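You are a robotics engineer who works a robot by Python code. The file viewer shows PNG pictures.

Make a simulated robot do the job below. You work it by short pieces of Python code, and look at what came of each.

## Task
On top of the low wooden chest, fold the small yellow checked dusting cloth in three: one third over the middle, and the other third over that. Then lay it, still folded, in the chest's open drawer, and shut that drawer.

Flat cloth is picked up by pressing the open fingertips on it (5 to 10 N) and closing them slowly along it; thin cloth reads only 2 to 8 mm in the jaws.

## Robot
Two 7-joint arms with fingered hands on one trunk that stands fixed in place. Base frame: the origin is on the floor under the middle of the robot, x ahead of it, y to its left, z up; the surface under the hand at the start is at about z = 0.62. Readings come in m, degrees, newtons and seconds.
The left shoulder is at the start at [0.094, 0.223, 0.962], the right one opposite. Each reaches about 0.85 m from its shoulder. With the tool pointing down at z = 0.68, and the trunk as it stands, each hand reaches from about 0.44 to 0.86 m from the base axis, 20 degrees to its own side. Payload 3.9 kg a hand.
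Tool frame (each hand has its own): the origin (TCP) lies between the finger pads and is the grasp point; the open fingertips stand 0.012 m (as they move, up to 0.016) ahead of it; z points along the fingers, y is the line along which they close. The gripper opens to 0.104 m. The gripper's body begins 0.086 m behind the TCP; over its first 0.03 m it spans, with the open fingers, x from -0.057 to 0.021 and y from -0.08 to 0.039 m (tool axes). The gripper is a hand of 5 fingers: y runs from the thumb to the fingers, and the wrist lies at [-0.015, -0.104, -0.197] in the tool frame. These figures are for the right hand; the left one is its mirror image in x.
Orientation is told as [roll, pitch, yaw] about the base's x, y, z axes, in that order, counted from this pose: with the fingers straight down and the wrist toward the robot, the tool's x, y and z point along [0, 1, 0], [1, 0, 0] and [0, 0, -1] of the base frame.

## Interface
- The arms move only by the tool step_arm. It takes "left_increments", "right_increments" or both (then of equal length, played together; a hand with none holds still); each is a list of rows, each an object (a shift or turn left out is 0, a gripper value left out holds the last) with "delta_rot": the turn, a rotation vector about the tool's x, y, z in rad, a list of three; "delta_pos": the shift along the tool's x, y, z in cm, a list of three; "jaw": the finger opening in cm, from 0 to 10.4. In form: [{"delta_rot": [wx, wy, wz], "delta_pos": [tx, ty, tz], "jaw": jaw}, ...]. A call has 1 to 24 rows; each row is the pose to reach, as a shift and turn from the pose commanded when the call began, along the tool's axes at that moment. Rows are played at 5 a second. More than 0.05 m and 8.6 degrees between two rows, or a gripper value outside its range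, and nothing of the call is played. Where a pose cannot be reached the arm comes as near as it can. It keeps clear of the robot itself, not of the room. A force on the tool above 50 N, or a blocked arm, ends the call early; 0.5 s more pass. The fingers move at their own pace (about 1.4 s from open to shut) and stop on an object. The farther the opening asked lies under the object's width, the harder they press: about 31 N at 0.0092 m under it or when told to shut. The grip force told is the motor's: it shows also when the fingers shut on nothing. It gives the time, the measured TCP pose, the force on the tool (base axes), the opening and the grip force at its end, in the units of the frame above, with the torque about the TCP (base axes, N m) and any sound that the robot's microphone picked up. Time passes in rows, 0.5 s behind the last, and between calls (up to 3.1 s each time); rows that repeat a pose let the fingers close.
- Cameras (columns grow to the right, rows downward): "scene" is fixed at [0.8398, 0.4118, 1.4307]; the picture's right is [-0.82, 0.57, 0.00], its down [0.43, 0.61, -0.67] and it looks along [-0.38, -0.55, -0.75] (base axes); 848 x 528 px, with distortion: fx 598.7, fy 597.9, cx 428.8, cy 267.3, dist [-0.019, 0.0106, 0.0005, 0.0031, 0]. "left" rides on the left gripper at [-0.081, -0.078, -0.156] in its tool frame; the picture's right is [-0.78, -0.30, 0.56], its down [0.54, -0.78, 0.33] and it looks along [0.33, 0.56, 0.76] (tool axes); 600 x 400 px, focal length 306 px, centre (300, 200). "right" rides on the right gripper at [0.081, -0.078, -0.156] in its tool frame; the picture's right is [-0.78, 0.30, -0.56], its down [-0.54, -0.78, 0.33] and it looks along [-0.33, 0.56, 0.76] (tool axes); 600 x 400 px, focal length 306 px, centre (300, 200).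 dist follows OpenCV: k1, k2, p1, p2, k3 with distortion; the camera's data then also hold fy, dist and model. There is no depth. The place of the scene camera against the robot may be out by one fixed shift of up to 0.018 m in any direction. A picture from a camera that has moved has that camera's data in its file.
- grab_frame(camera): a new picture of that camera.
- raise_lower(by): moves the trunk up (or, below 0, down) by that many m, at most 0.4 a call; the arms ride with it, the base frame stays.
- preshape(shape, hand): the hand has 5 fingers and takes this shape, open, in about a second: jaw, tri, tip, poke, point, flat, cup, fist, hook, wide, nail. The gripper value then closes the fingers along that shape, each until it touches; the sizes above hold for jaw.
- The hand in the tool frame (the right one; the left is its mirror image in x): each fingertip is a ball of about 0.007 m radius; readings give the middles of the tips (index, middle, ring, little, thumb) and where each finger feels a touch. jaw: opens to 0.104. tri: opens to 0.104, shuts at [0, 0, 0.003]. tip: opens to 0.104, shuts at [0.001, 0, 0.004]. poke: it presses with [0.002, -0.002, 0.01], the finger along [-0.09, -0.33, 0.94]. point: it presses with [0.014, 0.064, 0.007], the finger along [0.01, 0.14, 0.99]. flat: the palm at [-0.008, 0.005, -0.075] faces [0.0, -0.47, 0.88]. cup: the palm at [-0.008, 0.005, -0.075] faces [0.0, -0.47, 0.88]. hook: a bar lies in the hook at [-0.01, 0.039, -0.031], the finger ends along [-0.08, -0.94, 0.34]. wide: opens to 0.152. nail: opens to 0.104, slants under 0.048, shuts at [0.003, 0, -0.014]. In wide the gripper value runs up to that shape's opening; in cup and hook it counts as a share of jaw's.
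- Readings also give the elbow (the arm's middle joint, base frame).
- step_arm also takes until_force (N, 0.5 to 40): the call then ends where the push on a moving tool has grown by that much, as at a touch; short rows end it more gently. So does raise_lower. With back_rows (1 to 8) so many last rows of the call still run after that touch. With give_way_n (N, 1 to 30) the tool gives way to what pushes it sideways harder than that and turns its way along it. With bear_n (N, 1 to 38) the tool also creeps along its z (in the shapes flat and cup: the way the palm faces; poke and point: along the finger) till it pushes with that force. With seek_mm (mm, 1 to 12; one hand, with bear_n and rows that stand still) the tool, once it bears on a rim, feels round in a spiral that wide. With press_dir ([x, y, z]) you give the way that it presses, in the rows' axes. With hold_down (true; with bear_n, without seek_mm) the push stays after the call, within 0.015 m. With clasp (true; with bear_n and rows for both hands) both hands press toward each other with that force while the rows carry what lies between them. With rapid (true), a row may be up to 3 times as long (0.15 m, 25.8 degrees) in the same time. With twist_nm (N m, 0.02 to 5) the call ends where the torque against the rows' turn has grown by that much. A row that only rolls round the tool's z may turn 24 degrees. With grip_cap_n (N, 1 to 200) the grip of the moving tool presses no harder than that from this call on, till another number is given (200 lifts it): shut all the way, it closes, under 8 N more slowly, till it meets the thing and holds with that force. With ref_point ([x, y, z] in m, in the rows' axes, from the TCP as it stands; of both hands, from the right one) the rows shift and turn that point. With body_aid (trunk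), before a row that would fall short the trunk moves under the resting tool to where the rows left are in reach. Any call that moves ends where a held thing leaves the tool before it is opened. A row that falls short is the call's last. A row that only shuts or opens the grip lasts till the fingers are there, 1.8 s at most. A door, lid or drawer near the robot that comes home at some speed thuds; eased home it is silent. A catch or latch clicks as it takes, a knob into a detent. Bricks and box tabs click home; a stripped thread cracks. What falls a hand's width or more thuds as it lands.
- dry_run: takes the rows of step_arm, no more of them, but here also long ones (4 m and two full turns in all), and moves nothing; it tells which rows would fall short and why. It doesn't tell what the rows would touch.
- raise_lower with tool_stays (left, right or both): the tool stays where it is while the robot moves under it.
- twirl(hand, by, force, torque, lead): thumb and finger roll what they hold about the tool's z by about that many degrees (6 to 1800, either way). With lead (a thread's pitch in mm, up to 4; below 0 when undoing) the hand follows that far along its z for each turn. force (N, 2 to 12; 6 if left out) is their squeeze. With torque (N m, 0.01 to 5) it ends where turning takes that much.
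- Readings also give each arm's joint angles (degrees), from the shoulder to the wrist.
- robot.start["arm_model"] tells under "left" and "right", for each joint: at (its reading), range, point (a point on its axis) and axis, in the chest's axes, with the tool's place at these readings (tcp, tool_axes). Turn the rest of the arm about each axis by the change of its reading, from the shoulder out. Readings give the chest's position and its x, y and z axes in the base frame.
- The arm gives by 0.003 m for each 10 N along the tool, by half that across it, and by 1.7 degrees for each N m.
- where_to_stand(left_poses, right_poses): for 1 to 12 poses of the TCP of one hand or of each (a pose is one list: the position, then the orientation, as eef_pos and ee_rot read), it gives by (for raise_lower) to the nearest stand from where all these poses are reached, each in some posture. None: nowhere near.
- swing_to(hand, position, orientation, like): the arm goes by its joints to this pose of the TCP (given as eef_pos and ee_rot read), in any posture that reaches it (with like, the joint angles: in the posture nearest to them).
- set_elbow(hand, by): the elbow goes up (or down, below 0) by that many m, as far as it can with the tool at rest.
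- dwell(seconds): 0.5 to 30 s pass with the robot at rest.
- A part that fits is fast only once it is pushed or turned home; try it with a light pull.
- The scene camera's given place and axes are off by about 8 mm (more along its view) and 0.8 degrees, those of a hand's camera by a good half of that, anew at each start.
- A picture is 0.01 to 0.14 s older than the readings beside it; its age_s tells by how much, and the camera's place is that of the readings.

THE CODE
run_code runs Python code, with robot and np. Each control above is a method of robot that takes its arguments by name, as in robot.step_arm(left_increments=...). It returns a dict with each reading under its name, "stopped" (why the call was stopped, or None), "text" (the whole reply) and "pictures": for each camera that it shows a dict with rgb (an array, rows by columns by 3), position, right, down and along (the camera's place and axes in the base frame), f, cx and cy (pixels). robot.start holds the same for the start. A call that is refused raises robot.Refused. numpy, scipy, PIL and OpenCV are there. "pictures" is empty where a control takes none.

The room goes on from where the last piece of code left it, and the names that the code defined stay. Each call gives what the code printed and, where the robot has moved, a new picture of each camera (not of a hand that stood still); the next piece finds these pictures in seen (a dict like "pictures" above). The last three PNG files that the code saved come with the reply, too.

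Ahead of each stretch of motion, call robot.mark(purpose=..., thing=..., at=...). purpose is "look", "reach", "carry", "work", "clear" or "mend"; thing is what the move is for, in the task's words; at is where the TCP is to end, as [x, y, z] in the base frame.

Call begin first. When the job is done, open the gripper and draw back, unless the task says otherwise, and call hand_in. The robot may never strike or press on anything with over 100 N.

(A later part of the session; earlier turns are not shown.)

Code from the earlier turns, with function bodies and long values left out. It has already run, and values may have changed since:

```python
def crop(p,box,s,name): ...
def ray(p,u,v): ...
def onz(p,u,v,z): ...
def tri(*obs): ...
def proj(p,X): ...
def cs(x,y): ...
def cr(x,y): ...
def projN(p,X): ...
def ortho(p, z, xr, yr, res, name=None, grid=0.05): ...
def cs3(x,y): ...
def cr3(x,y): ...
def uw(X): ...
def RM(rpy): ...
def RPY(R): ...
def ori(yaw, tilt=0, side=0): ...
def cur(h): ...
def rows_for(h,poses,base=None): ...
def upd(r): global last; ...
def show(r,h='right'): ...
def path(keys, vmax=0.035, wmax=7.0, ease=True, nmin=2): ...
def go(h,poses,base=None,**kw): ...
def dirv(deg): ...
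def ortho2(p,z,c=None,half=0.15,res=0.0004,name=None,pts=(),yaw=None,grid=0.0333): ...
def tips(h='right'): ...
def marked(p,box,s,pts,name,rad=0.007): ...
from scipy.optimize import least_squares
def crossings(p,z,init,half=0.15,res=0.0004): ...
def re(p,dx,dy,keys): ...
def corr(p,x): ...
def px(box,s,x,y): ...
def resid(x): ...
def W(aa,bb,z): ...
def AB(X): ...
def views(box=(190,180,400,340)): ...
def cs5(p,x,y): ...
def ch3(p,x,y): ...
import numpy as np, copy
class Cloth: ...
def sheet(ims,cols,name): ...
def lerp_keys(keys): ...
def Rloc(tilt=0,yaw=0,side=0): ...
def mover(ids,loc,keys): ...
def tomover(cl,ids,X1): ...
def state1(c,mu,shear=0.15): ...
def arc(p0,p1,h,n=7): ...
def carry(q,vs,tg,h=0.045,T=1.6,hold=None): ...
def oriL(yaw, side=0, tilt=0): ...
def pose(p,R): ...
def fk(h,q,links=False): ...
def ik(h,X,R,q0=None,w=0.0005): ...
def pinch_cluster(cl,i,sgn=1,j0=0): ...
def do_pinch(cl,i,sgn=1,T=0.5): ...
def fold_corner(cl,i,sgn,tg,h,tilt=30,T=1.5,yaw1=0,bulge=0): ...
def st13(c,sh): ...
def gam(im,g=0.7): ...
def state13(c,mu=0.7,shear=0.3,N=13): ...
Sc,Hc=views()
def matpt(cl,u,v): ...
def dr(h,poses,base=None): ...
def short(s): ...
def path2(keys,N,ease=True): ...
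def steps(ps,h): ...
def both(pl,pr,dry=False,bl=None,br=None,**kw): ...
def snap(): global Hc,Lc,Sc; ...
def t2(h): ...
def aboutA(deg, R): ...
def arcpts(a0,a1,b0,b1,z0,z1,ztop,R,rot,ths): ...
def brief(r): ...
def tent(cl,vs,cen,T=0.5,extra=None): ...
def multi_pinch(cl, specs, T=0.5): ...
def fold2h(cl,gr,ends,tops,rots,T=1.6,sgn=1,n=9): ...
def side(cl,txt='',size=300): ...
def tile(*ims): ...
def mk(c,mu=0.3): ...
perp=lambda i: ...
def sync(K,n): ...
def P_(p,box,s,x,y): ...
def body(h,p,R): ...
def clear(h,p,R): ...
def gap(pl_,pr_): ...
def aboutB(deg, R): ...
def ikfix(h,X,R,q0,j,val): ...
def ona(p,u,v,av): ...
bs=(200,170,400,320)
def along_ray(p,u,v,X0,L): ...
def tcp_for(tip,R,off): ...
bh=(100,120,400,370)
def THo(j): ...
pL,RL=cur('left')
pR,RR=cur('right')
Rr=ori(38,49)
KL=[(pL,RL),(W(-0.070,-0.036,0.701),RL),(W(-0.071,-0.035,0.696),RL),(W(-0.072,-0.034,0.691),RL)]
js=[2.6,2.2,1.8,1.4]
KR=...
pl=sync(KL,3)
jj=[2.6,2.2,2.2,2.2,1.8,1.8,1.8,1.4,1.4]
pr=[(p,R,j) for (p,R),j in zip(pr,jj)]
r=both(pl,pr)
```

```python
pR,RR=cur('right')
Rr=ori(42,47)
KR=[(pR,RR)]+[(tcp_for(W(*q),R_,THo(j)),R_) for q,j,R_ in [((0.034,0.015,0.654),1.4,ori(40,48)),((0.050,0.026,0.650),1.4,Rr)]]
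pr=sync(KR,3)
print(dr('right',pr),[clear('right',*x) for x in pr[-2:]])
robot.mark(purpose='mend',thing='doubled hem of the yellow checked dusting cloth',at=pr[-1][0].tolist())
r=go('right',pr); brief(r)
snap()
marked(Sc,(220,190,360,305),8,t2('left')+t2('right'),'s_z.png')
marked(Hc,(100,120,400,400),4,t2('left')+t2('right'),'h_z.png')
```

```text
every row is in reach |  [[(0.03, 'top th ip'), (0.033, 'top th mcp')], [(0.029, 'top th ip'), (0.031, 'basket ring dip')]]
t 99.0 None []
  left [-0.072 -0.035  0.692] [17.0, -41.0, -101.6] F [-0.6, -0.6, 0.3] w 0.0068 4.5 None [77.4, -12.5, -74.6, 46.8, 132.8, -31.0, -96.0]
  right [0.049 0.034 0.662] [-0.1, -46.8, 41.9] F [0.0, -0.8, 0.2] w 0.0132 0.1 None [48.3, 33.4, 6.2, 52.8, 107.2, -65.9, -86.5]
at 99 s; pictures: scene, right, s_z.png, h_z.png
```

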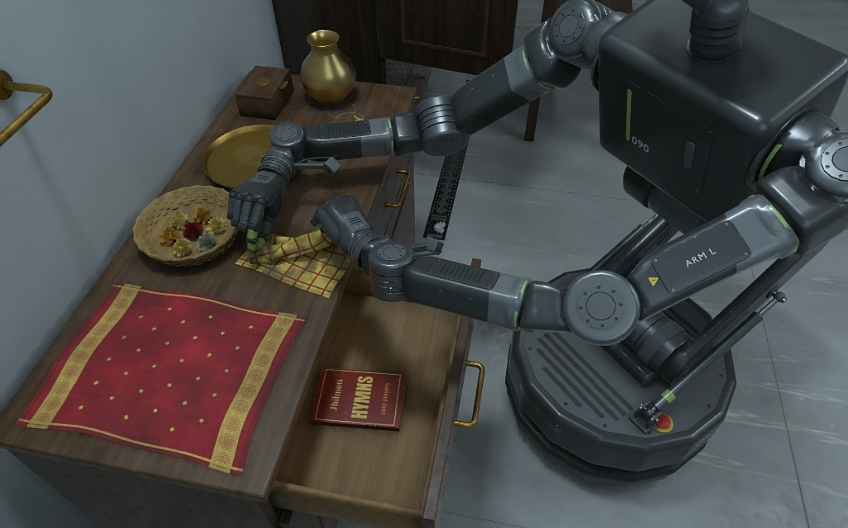

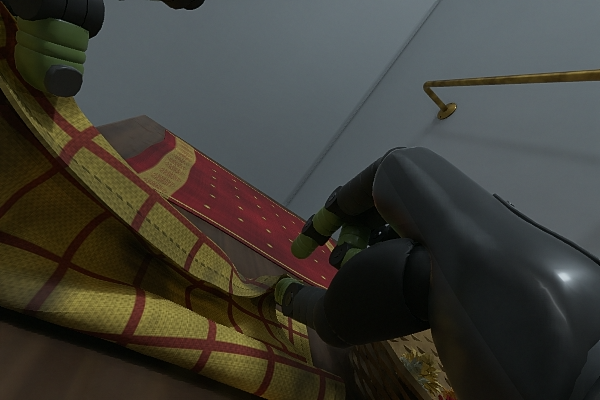

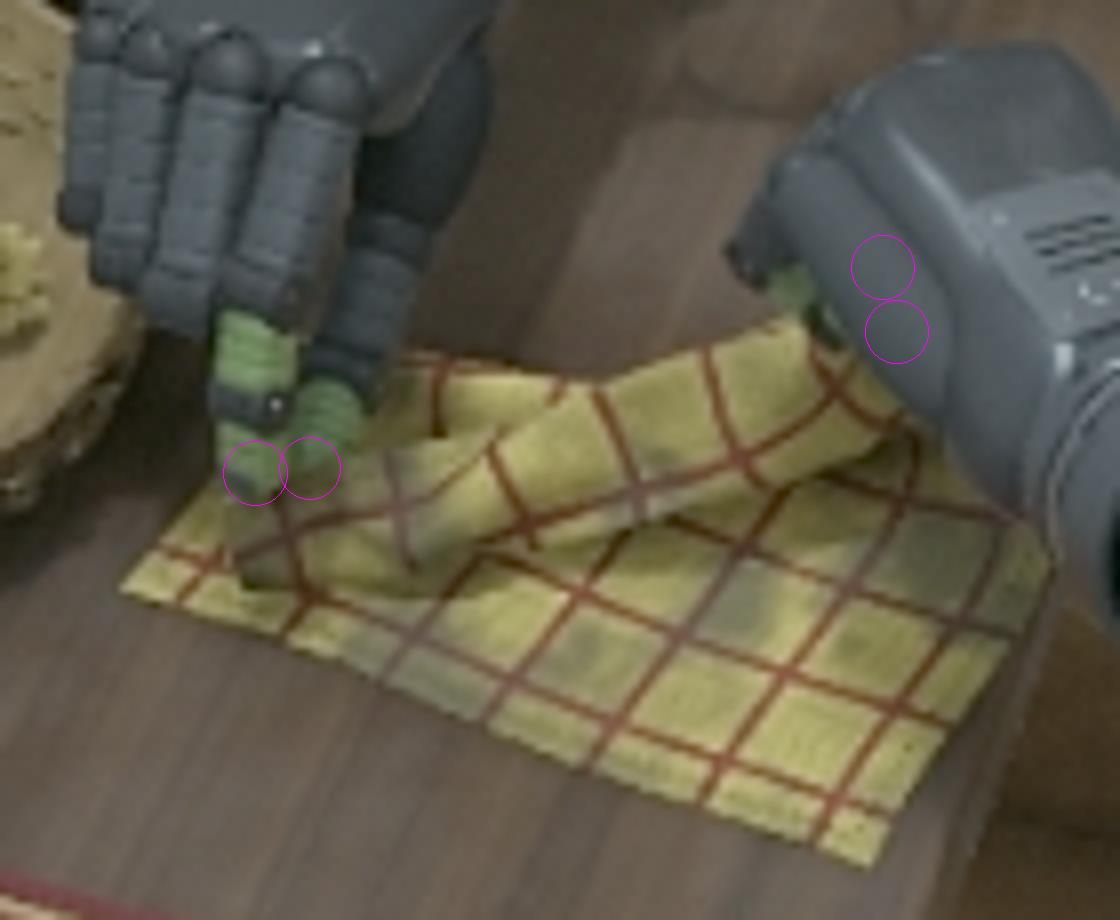

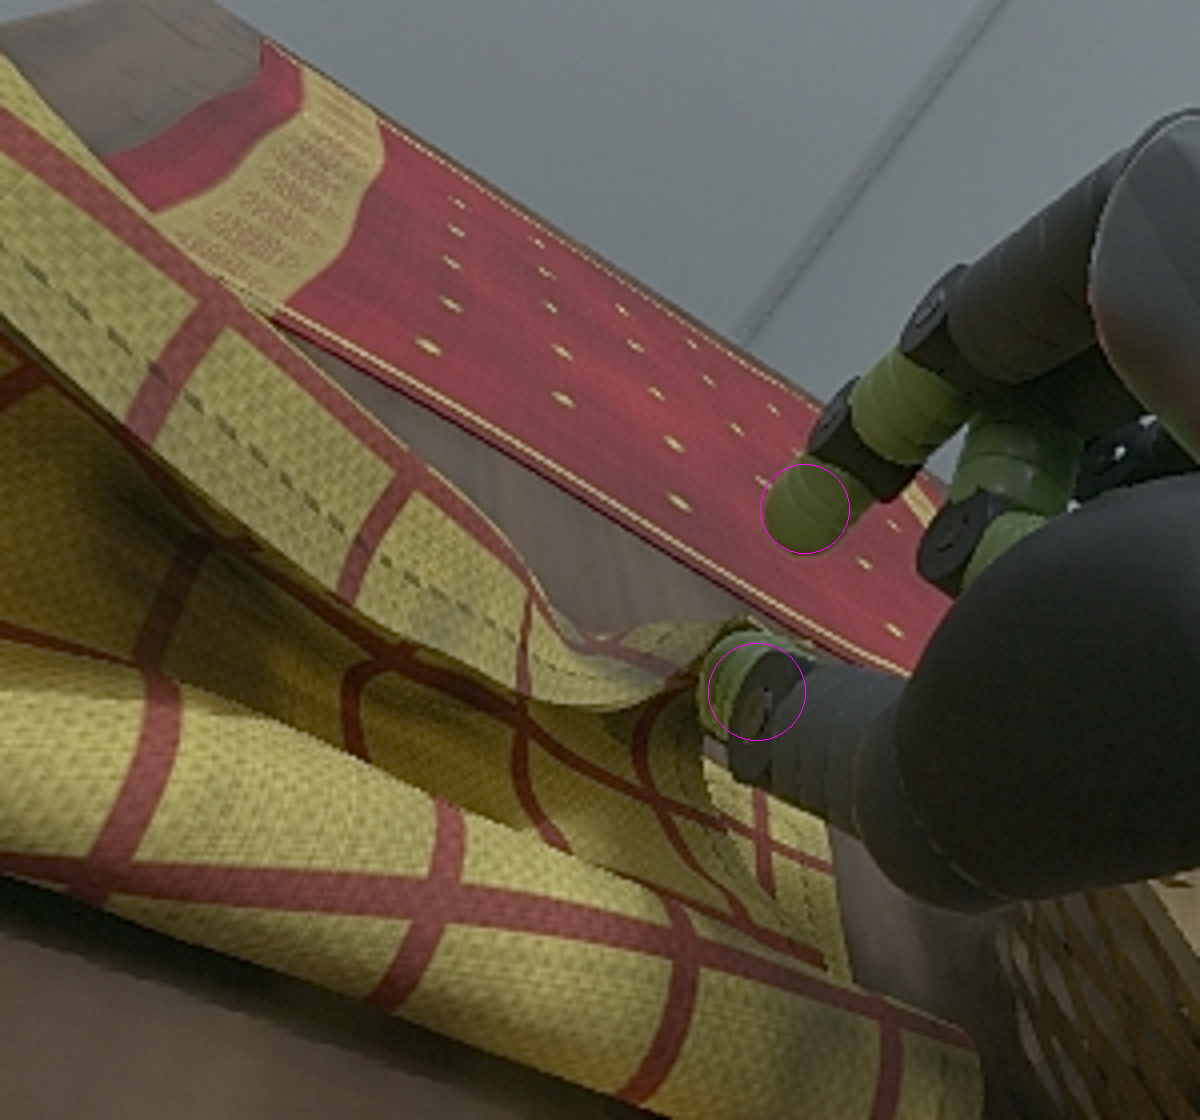

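```python
print([AB(x) for x in t2('right')],AB(Hc['position']))
marked(Sc,(238,230,288,275),20,t2('right'),'s_z.png')
marked(Hc,(230,250,330,350),10,[],'h_z.png')
for nm,h,s in [('L6 s14',(655,800),(290,540)),('L5 s14',(522,712),(402,510)),('L4 s14',(530,590),(492,450))]:
    X,e=tri(P_(Hc,(100,120,400,400),4,*h),P_(Sc,(220,190,360,305),8,*s)); print(nm,AB(X),e)
```

```text
[array([0.047, 0.047, 0.669]), array([0.051, 0.026, 0.648])] [-0.012 -0.134  0.713]
L6 s14 [0.054 0.032 0.625] [0.004, 0.004]
L5 s14 [0.028 0.02  0.633] [0.0053, 0.0053]
L4 s14 [0.013 0.008 0.651] [0.0003, 0.0003]
at 99 s; pictures: s_z.png, h_z.png
```

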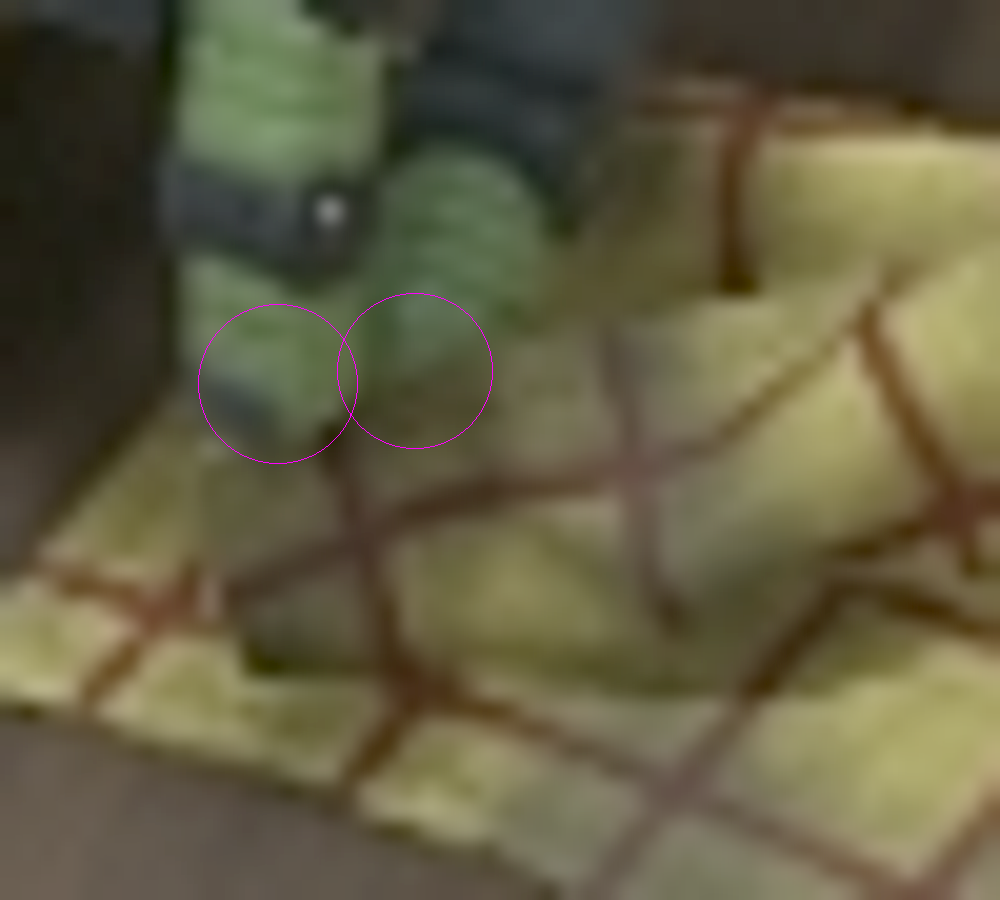

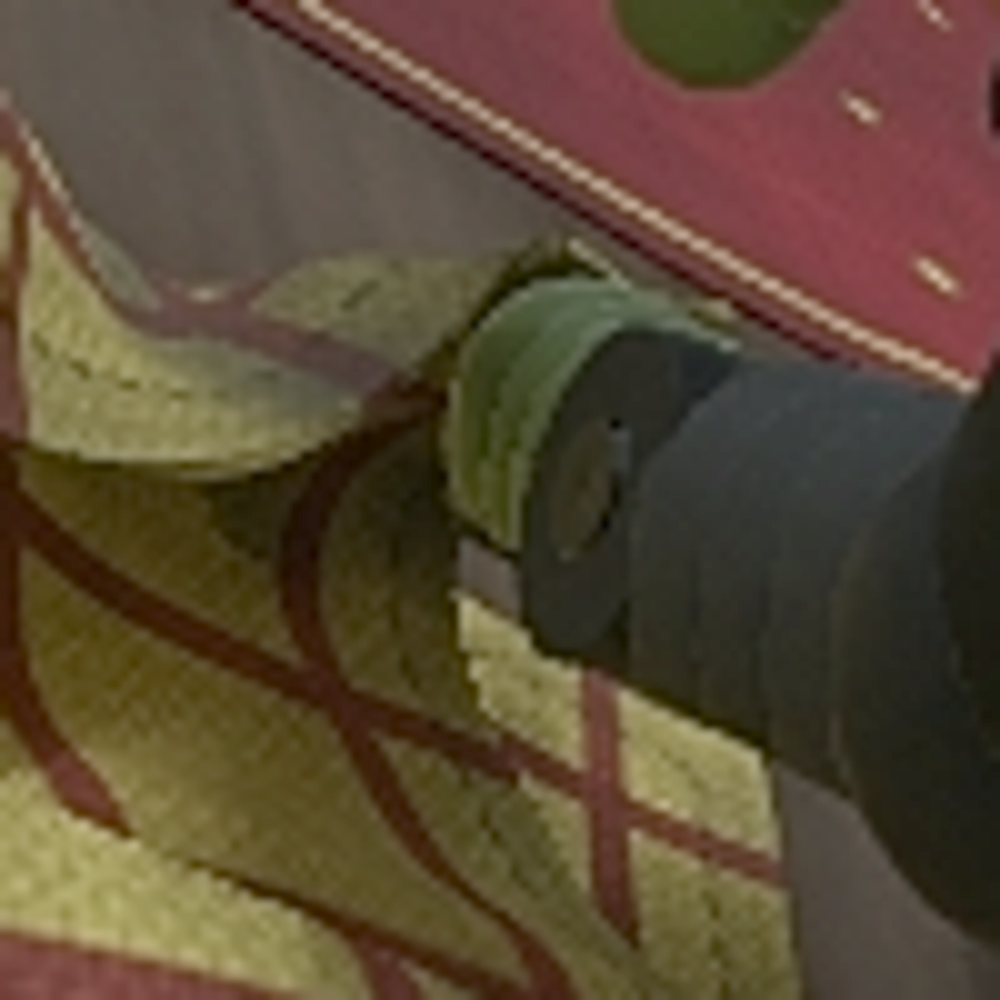

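```python
pR,RR=cur('right')
KR=[(pR,RR)]+[(tcp_for(W(*q),R_,THo(1.4)),R_) for q,R_ in [((0.0515,0.0255,0.644),ori(42,42)),((0.052,0.027,0.639),ori(42,35))]]
pr=sync(KR,2)
print(dr('right',pr),[clear('right',*x) for x in pr[-2:]])
robot.mark(purpose='mend',thing='far corner of the yellow checked dusting cloth',at=pr[-1][0].tolist())
r=go('right',pr); brief(r)
snap()
print([AB(x) for x in t2('right')])
marked(Sc,(238,230,288,275),20,t2('right'),'s_z.png')
marked(Hc,(200,230,350,370),8,[],'h_z.png')
```

```text
every row is in reach |  [[(0.023, 'top th ip'), (0.026, 'basket ring dip')], [(0.022, 'top th ip'), (0.024, 'basket ring dip')]]
t 100.5 None []
  left [-0.072 -0.035  0.692] [17.0, -41.0, -101.6] F [0.4, -0.6, -1.0] w 0.0068 4.7 None [77.4, -12.5, -74.6, 46.8, 132.8, -31.0, -96.0]
  right [0.053 0.039 0.651] [-0.1, -35.2, 42.1] F [0.0, 0.7, -0.6] w 0.0132 0.0 None [51.3, 36.1, -1.4, 54.8, 98.3, -63.5, -76.9]
[array([0.05 , 0.053, 0.655]), array([0.054, 0.028, 0.639])]
at 101 s; pictures: scene, right, s_z.png, h_z.png
```

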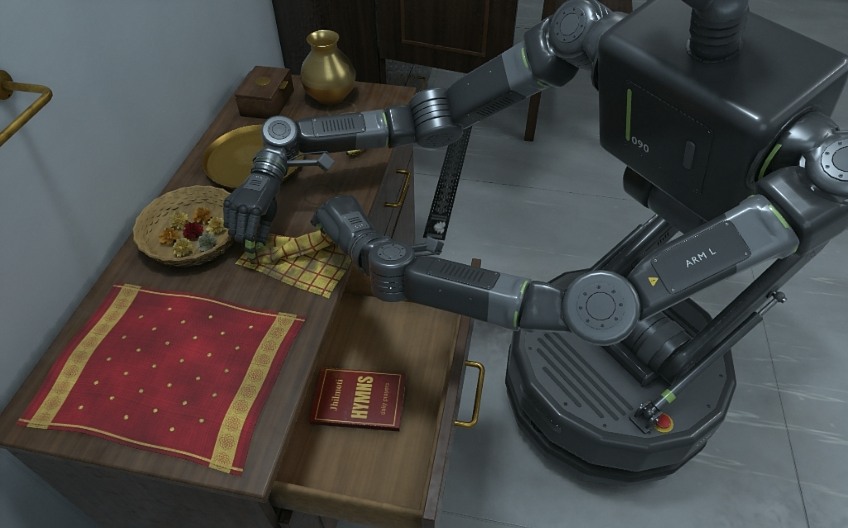

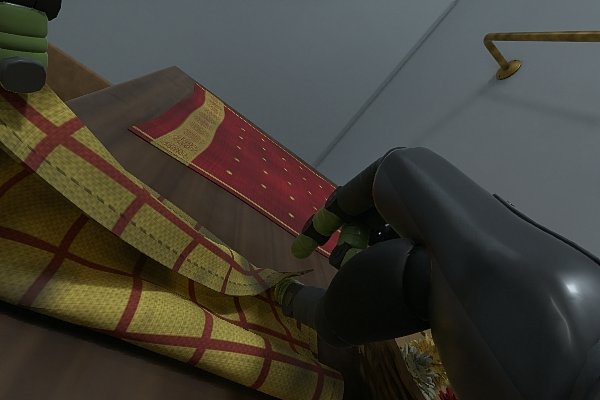

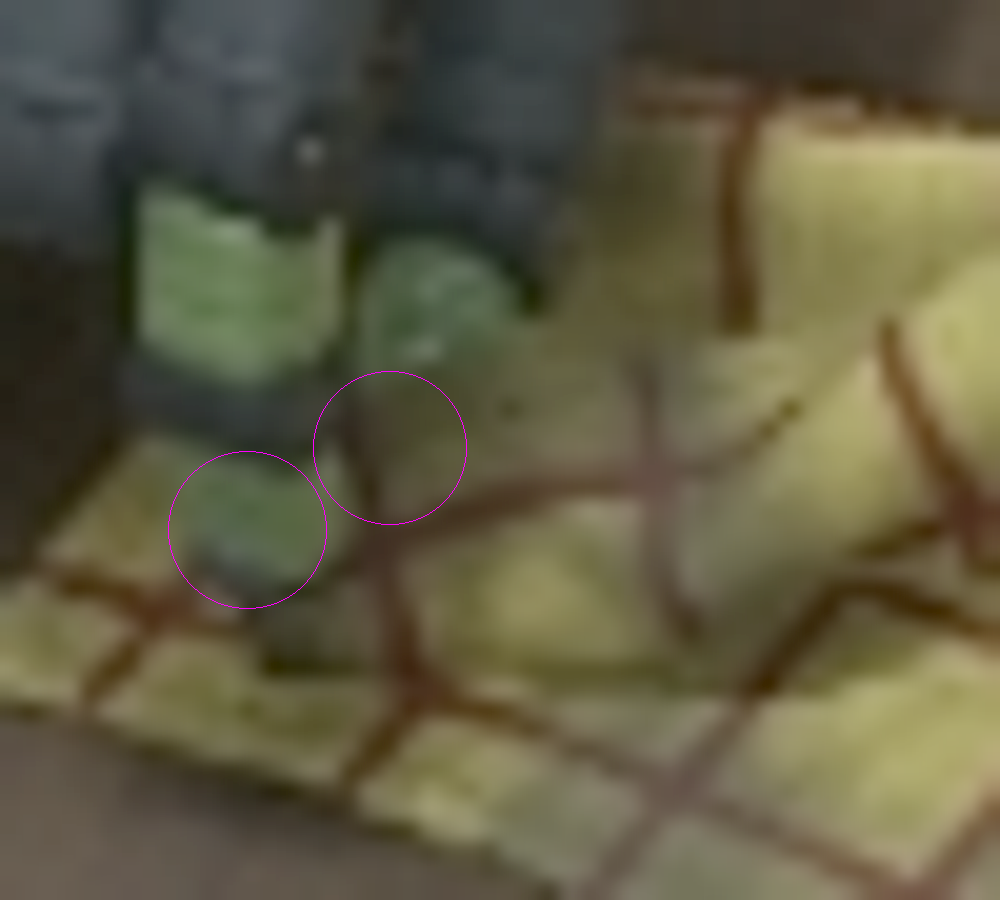

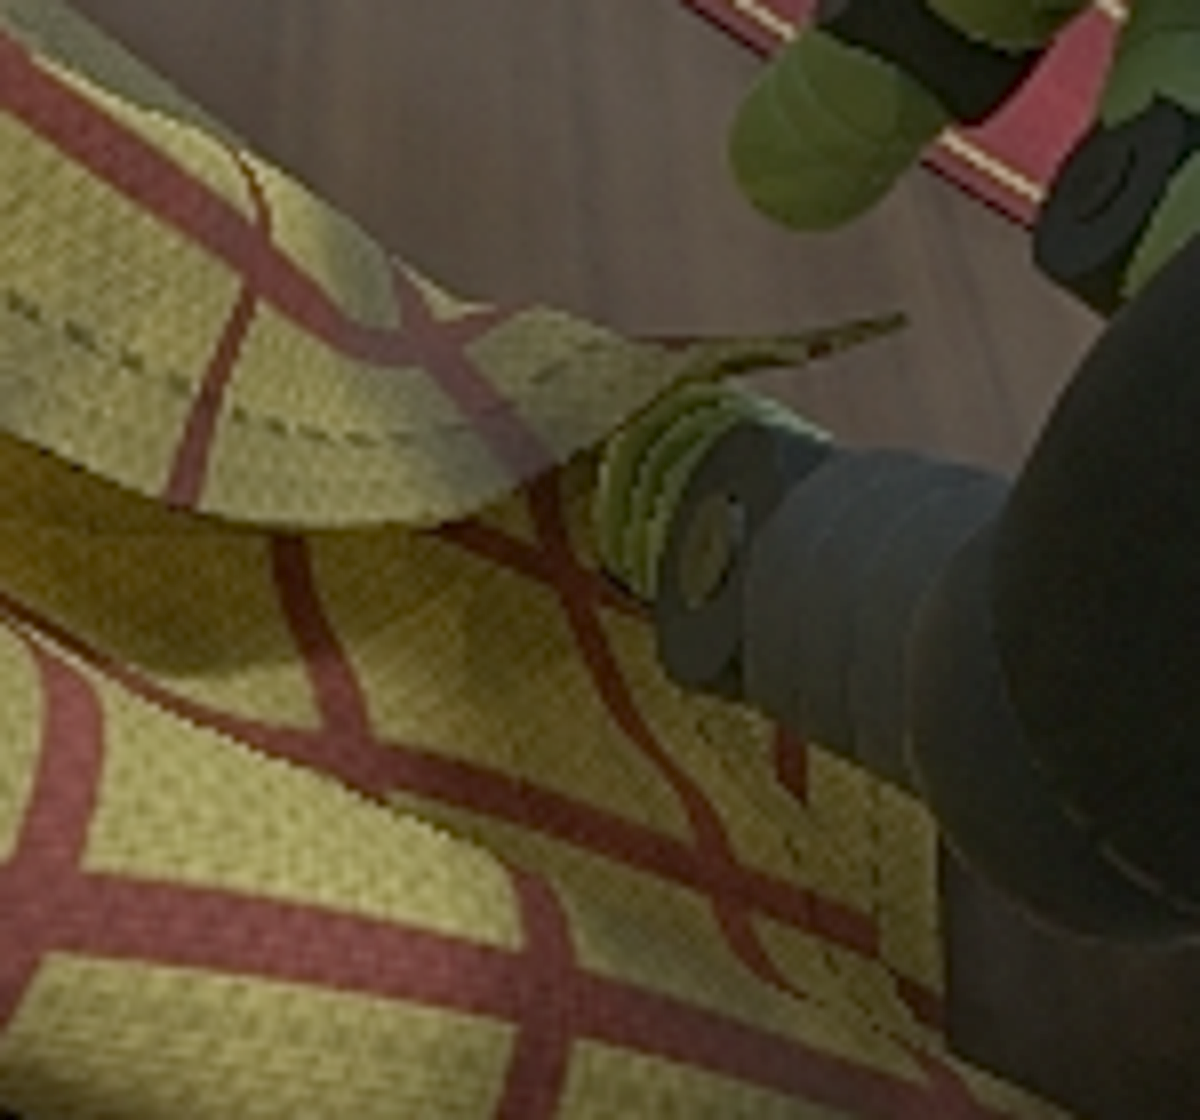

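```python
pR,RR=cur('right')
z_,y_=RR[:,2],RR[:,1]
ps=[(pR+0.0015*z_,RR,1.4),(pR+0.003*z_-0.001*y_,RR,1.0),(pR+0.003*z_-0.003*y_,RR,0.5),(pR+0.003*z_-0.004*y_,RR,0),(pR+0.003*z_-0.004*y_,RR,0),(pR+0.003*z_-0.004*y_,RR,0)]
robot.mark(purpose='mend',thing='far corner of the yellow checked dusting cloth',at=ps[-1][0].tolist())
r=go('right',ps,grip_cap_n=10); brief(r)
snap()
print([AB(x) for x in t2('right')])
marked(Sc,(220,190,360,305),8,t2('left')+t2('right'),'s_z.png')
marked(Hc,(200,210,350,350),8,[],'h_z.png')
```

```text
t 102.2 None []
  left [-0.072 -0.035  0.692] [17.0, -41.0, -101.6] F [1.1, -0.1, -0.4] w 0.0068 4.7 None [77.4, -12.5, -74.6, 46.8, 132.8, -31.0, -96.0]
  right [0.052 0.036 0.645] [-0.2, -35.2, 42.1] F [0.3, -0.6, -1.0] w 0.0 9.3 None [50.9, 35.9, -1.1, 54.4, 98.5, -63.5, -77.7]
[array([0.049, 0.045, 0.645]), array([0.053, 0.034, 0.637])]
at 103 s; pictures: scene, right, s_z.png, h_z.png
```

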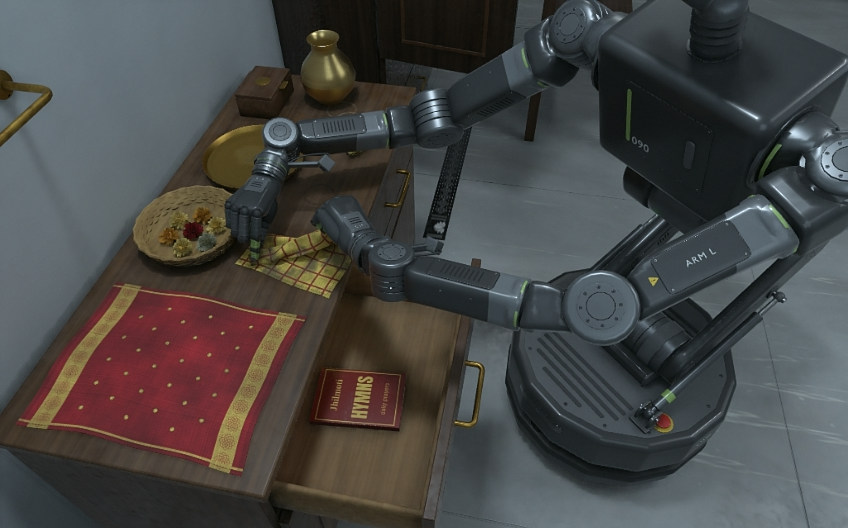

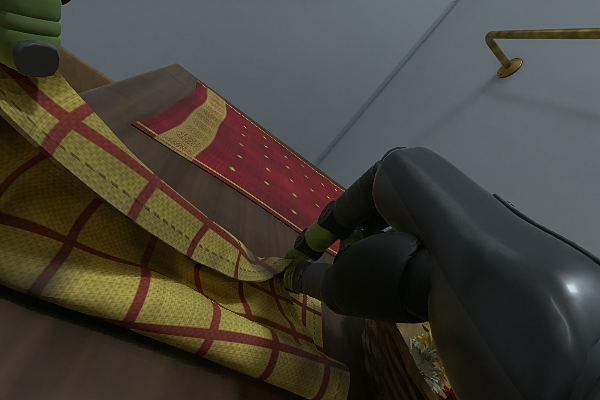

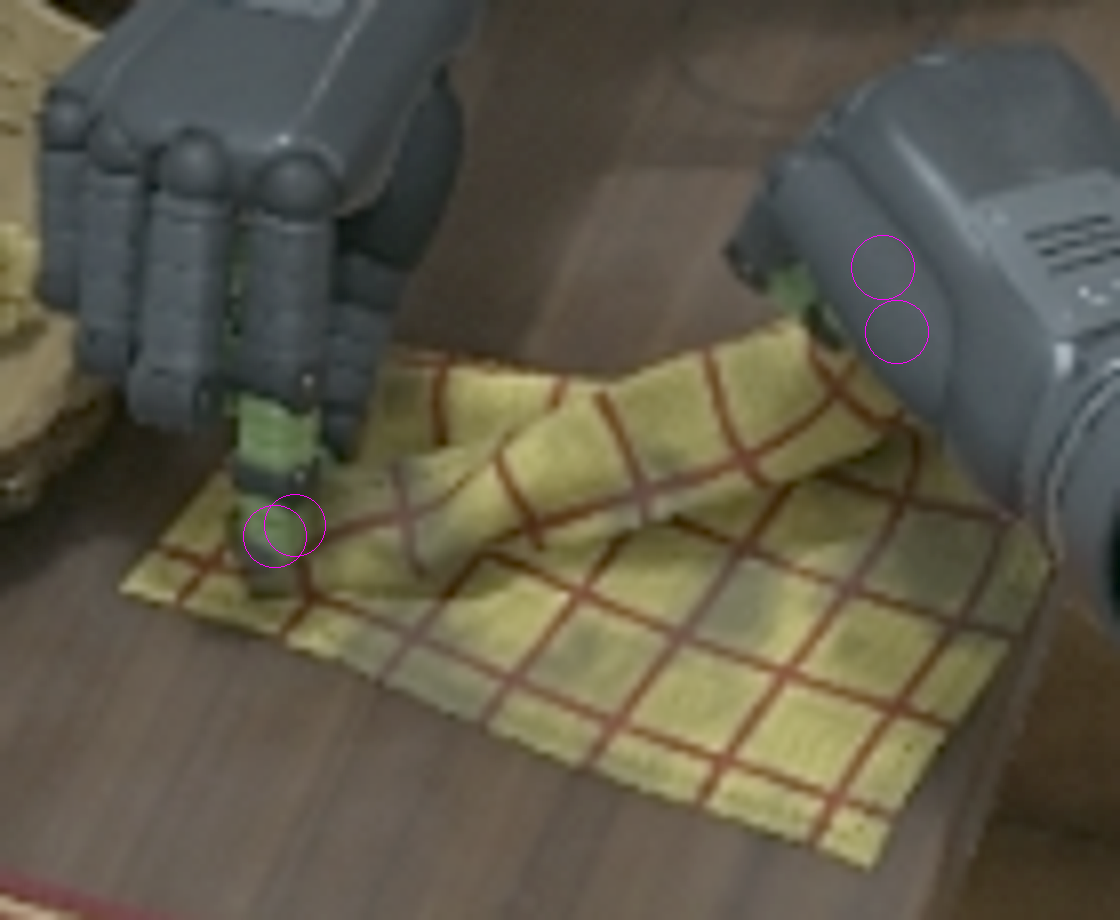

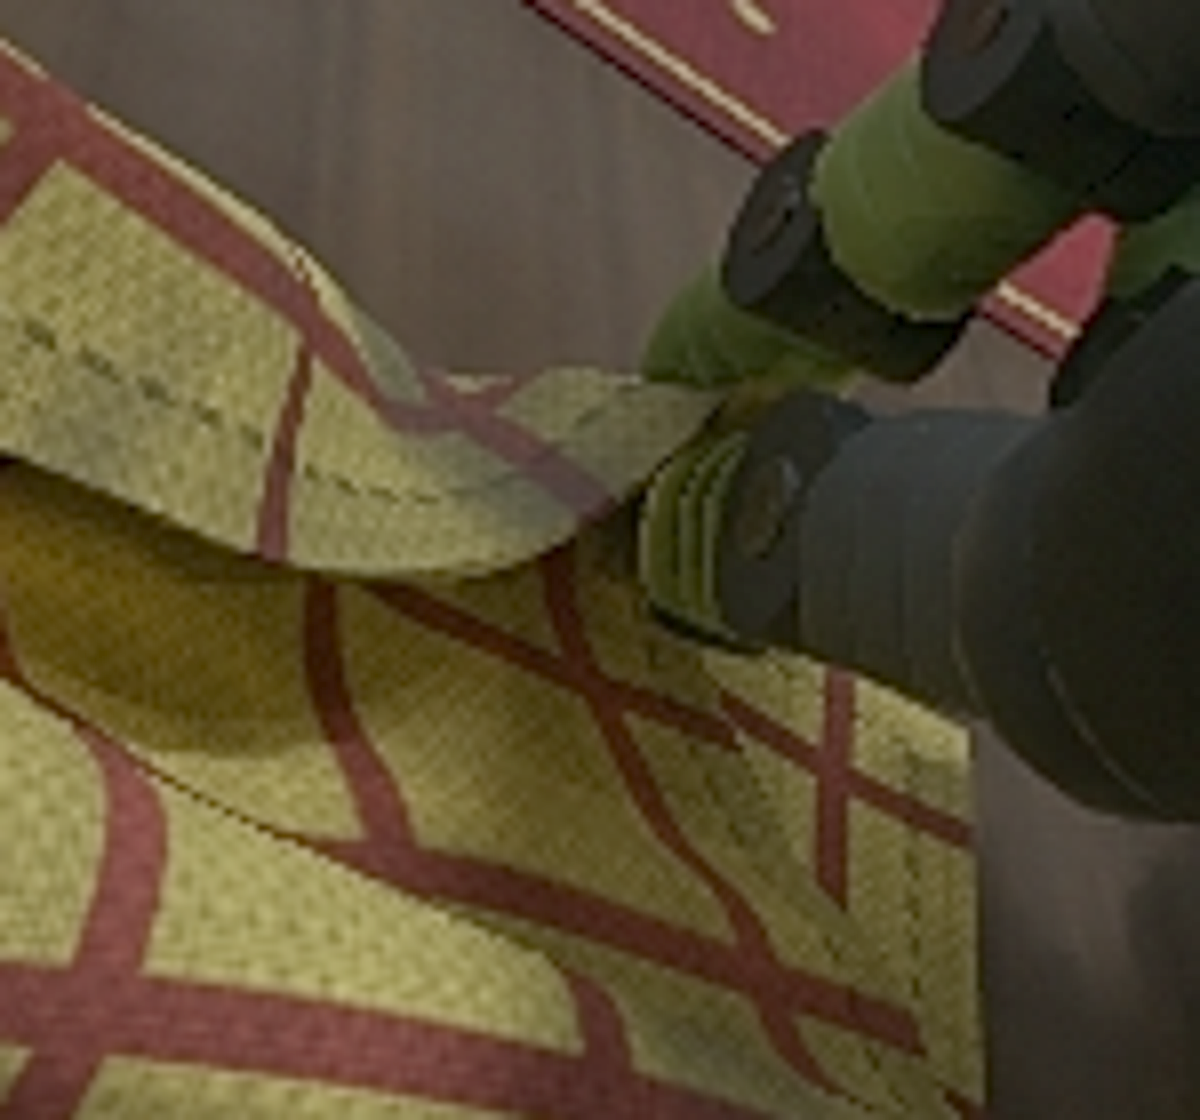

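```python
bx=(220,190,360,305)
pts={'nl':(872,866),'fl':(120,590),'L0 s186':(832,802),'L1 s186':(716,766),'L2 s186':(614,728),'L3 s186':(512,682),'L4 s186':(416,638),'L5 s186':(312,598),'L6 s186':(207,562),'L0 s157':(903,710),'L1 s157':(790,672),'L2 s157':(682,637),'L3 s157':(580,592),'L0 s129':(968,618),'L1 s129':(856,580),'L2 s129':(746,548)}
G={k:onz(*P_(Sc,bx,8,*v),0.6235) for k,v in pts.items()}
for k,v in G.items(): print(k,AB(v))
def fitframe(G):
    M=[];X=[]
    for k,v in G.items():
        if k[0]=='L':
            i=int(k[1]); s=int(k.split('s')[1])/1000; M.append([-0.1+0.0143+i*0.02857,s-0.1]); X.append(AB(v)[:2])
    M=np.array(M);X=np.array(X); f=lambda x:(M@np.array([[np.cos(x[2]),np.sin(x[2])],[-np.sin(x[2]),np.cos(x[2])]])+x[:2]-X).ravel()
    s=least_squares(f,[0,0,0]); return s.x,np.abs(s.fun).max()
fr,e=fitframe(G); print(fr,np.degrees(fr[2]),e)
def V(x,y,z,fr_=None):
    f=fr if fr_ is None else fr_; c,s=np.cos(f[2]),np.sin(f[2]); return W(f[0]+c*x-s*y,f[1]+s*x+c*y,z)
def VB(X,fr_=None):
    f=fr if fr_ is None else fr_; q=AB(X); c,s=np.cos(f[2]),np.sin(f[2]); d=q[:2]-f[:2]; return np.array([c*d[0]+s*d[1],-s*d[0]+c*d[1],q[2]])
print(VB(cur('left')[0]),VB(cur('right')[0]))
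```

```text
nl [-0.11   0.066  0.623]
fl [0.089 0.056 0.623]
L0 s186 [-0.093  0.053  0.624]
L1 s186 [-0.064  0.053  0.623]
L2 s186 [-0.038  0.052  0.624]
L3 s186 [-0.01   0.048  0.624]
L4 s186 [0.017 0.044 0.623]
L5 s186 [0.046 0.042 0.624]
L6 s186 [0.075 0.041 0.624]
L0 s157 [-0.096  0.024  0.624]
L1 s157 [-0.067  0.023  0.624]
L2 s157 [-0.039  0.022  0.624]
L3 s157 [-0.01   0.019  0.624]
L0 s129 [-0.097 -0.006  0.624]
L1 s129 [-0.068 -0.007  0.624]
L2 s129 [-0.039 -0.007  0.624]
[-0.014 -0.038 -0.062] -3.573833555189166 0.002364143028739142
[-0.058 -0.     0.692] [0.061 0.078 0.645]
at 103 s; pictures: none, as the robot has not moved
```

```python
pL,RL=cur('left'); pR,RR=cur('right')
KL=[(pL,RL),(V(-0.063,-0.004,0.692),RL),(V(-0.069,-0.014,0.692),RL),(V(-0.075,-0.033,0.688),RL),(V(-0.079,-0.052,0.679),RL)]
KR=[(pR,RR),(V(0.068,0.050,0.674),ori(39,26)),(V(0.074,0.008,0.692),ori(35,12)),(V(0.078,-0.032,0.688),ori(32,-2)),(V(0.080,-0.056,0.677),ori(31,-12))]
pl=sync(KL,4); pr=sync(KR,4)
print(dr('left',pl)); print(dr('right',pr)); print(steps(pl,'left'),steps(pr,'right'))
print([round(float(np.linalg.norm(x[0]-y[0])),3) for x,y in zip(pl,pr)])
print([gap(x,y)[0] for x,y in zip(pl,pr)],min(clear('right',*x)[0] for x in pr))
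# final lay-down poses
for tl in (-45,-55,-62):
    for yw in (31,15,0):
        Rf=aboutA(-tl,ori(yw)); print(tl,yw,dr('right',[(V(0.08,0.016,0.642),Rf)]),clear('right',V(0.08,0.016,0.642),Rf),gap((V(-0.079,0.01,0.645),RL),(V(0.08,0.016,0.642),Rf)))
print(dr('left',[(V(-0.079,0.01,0.643),RL)]),clear('left',V(-0.079,0.01,0.643),RL))
```

```text
every row is in reach | 
every row is in reach | 
[0.005 0.   ] [0.012 3.639]
[0.148, 0.146, 0.144, 0.143, 0.142, 0.142, 0.143, 0.145, 0.147, 0.149, 0.151, 0.153, 0.155, 0.156, 0.158, 0.159]
[0.074, 0.076, 0.079, 0.084, 0.09, 0.096, 0.102, 0.106, 0.11, 0.113, 0.114, 0.114, 0.115, 0.115, 0.115, 0.115] (0.025, 'top th ip')
-45 31 every row is in reach |  [(-0.003, 'basket ring pip'), (0.003, 'basket lit pip')] (0.086, 'lit mcp', 'cam')
-45 15 every row is in reach |  [(-0.008, 'basket ring pip'), (0.006, 'basket mid pip')] (0.064, 'lit mcp', 'cam')
-45 0 every row is in reach |  [(-0.003, 'basket ring pip'), (-0.001, 'basket mid pip')] (0.054, 'lit mcp', 'cam')
-55 31 right : row 1 (row 1: the arm is stretched; short by 0.009 m and 13.0 degrees; the last pose is in reach with the trunk moved by -0.05 m; ) |  [(-0.001, 'basket lit pip'), (-0.0, 'basket ring dip')] (0.082, 'lit mcp', 'cam')
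-55 15 right : row 1 (row 1: the arm is stretched; short by 0.002 m and 4.0 degrees; the last pose is in reach with the trunk moved by -0.05 m; ) |  [(-0.008, 'basket ring pip'), (0.002, 'top idx dip')] (0.064, 'lit mcp', 'cam')
-55 0 every row is in reach |  [(-0.006, 'basket ring pip'), (0.003, 'basket mid pip')] (0.059, 'lit mcp', 'cam')
-62 31 right : row 1 (row 1: the arm is stretched; short by 0.013 m and 21.0 degrees; NO; it does with the tool turned by [3.0, -22.0, 20.0] degrees about the base axes; ) |  [(-0.004, 'basket lit pip'), (-0.002, 'top idx pip')] (0.082, 'lit mcp', 'cam')
-62 15 right : row 1 (row 1: the arm is stretched; short by 0.006 m and 11.0 degrees; the last pose is in reach with the trunk moved by -0.05 m; ) |  [(-0.005, 'basket ring pip'), (-0.002, 'top idx pip')] (0.066, 'lit mcp', 'cam')
-62 0 right : row 1 (row 1: the arm is stretched; short by 0.002 m and 5.0 degrees; the last pose is in reach with the trunk moved by -0.05 m; ) |  [(-0.008, 'basket ring pip'), (0.001, 'top idx pip')] (0.065, 'lit mcp', 'cam')
every row is in reach |  [(0.011, 'top th ip'), (0.026, 'top th mcp')]
at 105 s; pictures: scene
```

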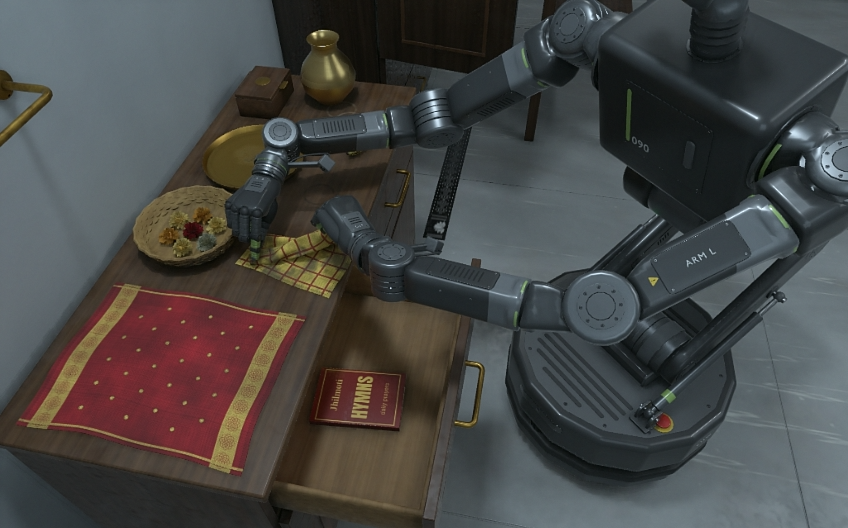

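```python
robot.mark(purpose='mend',thing='first third of the yellow checked dusting cloth',at=pr[-1][0].tolist())
r=both(pl,pr); brief(r)
snap()
marked(Sc,(200,170,400,320),6,t2('left')+t2('right'),'s_z.png')
marked(Hc,(50,50,450,400),3,t2('left')+t2('right'),'h_z.png')
marked(Lc,(200,130,450,400),4,t2('left')+t2('right'),'l_z.png')
```

```text
t 108.9 None []
  left [-0.096 -0.084  0.677] [17.0, -41.0, -101.6] F [0.5, 1.2, 0.6] w 0.0068 4.6 None [75.4, -8.4, -82.3, 60.5, 130.8, -19.9, -90.0]
  right [ 0.062 -0.097  0.678] [0.1, 12.1, 31.0] F [-0.6, 0.7, -0.1] w 0.0 10.3 None [58.9, 55.9, -23.1, 74.5, 71.6, -82.7, -30.7]
at 109 s; pictures: scene, right, left, s_z.png, h_z.png, l_z.png
```

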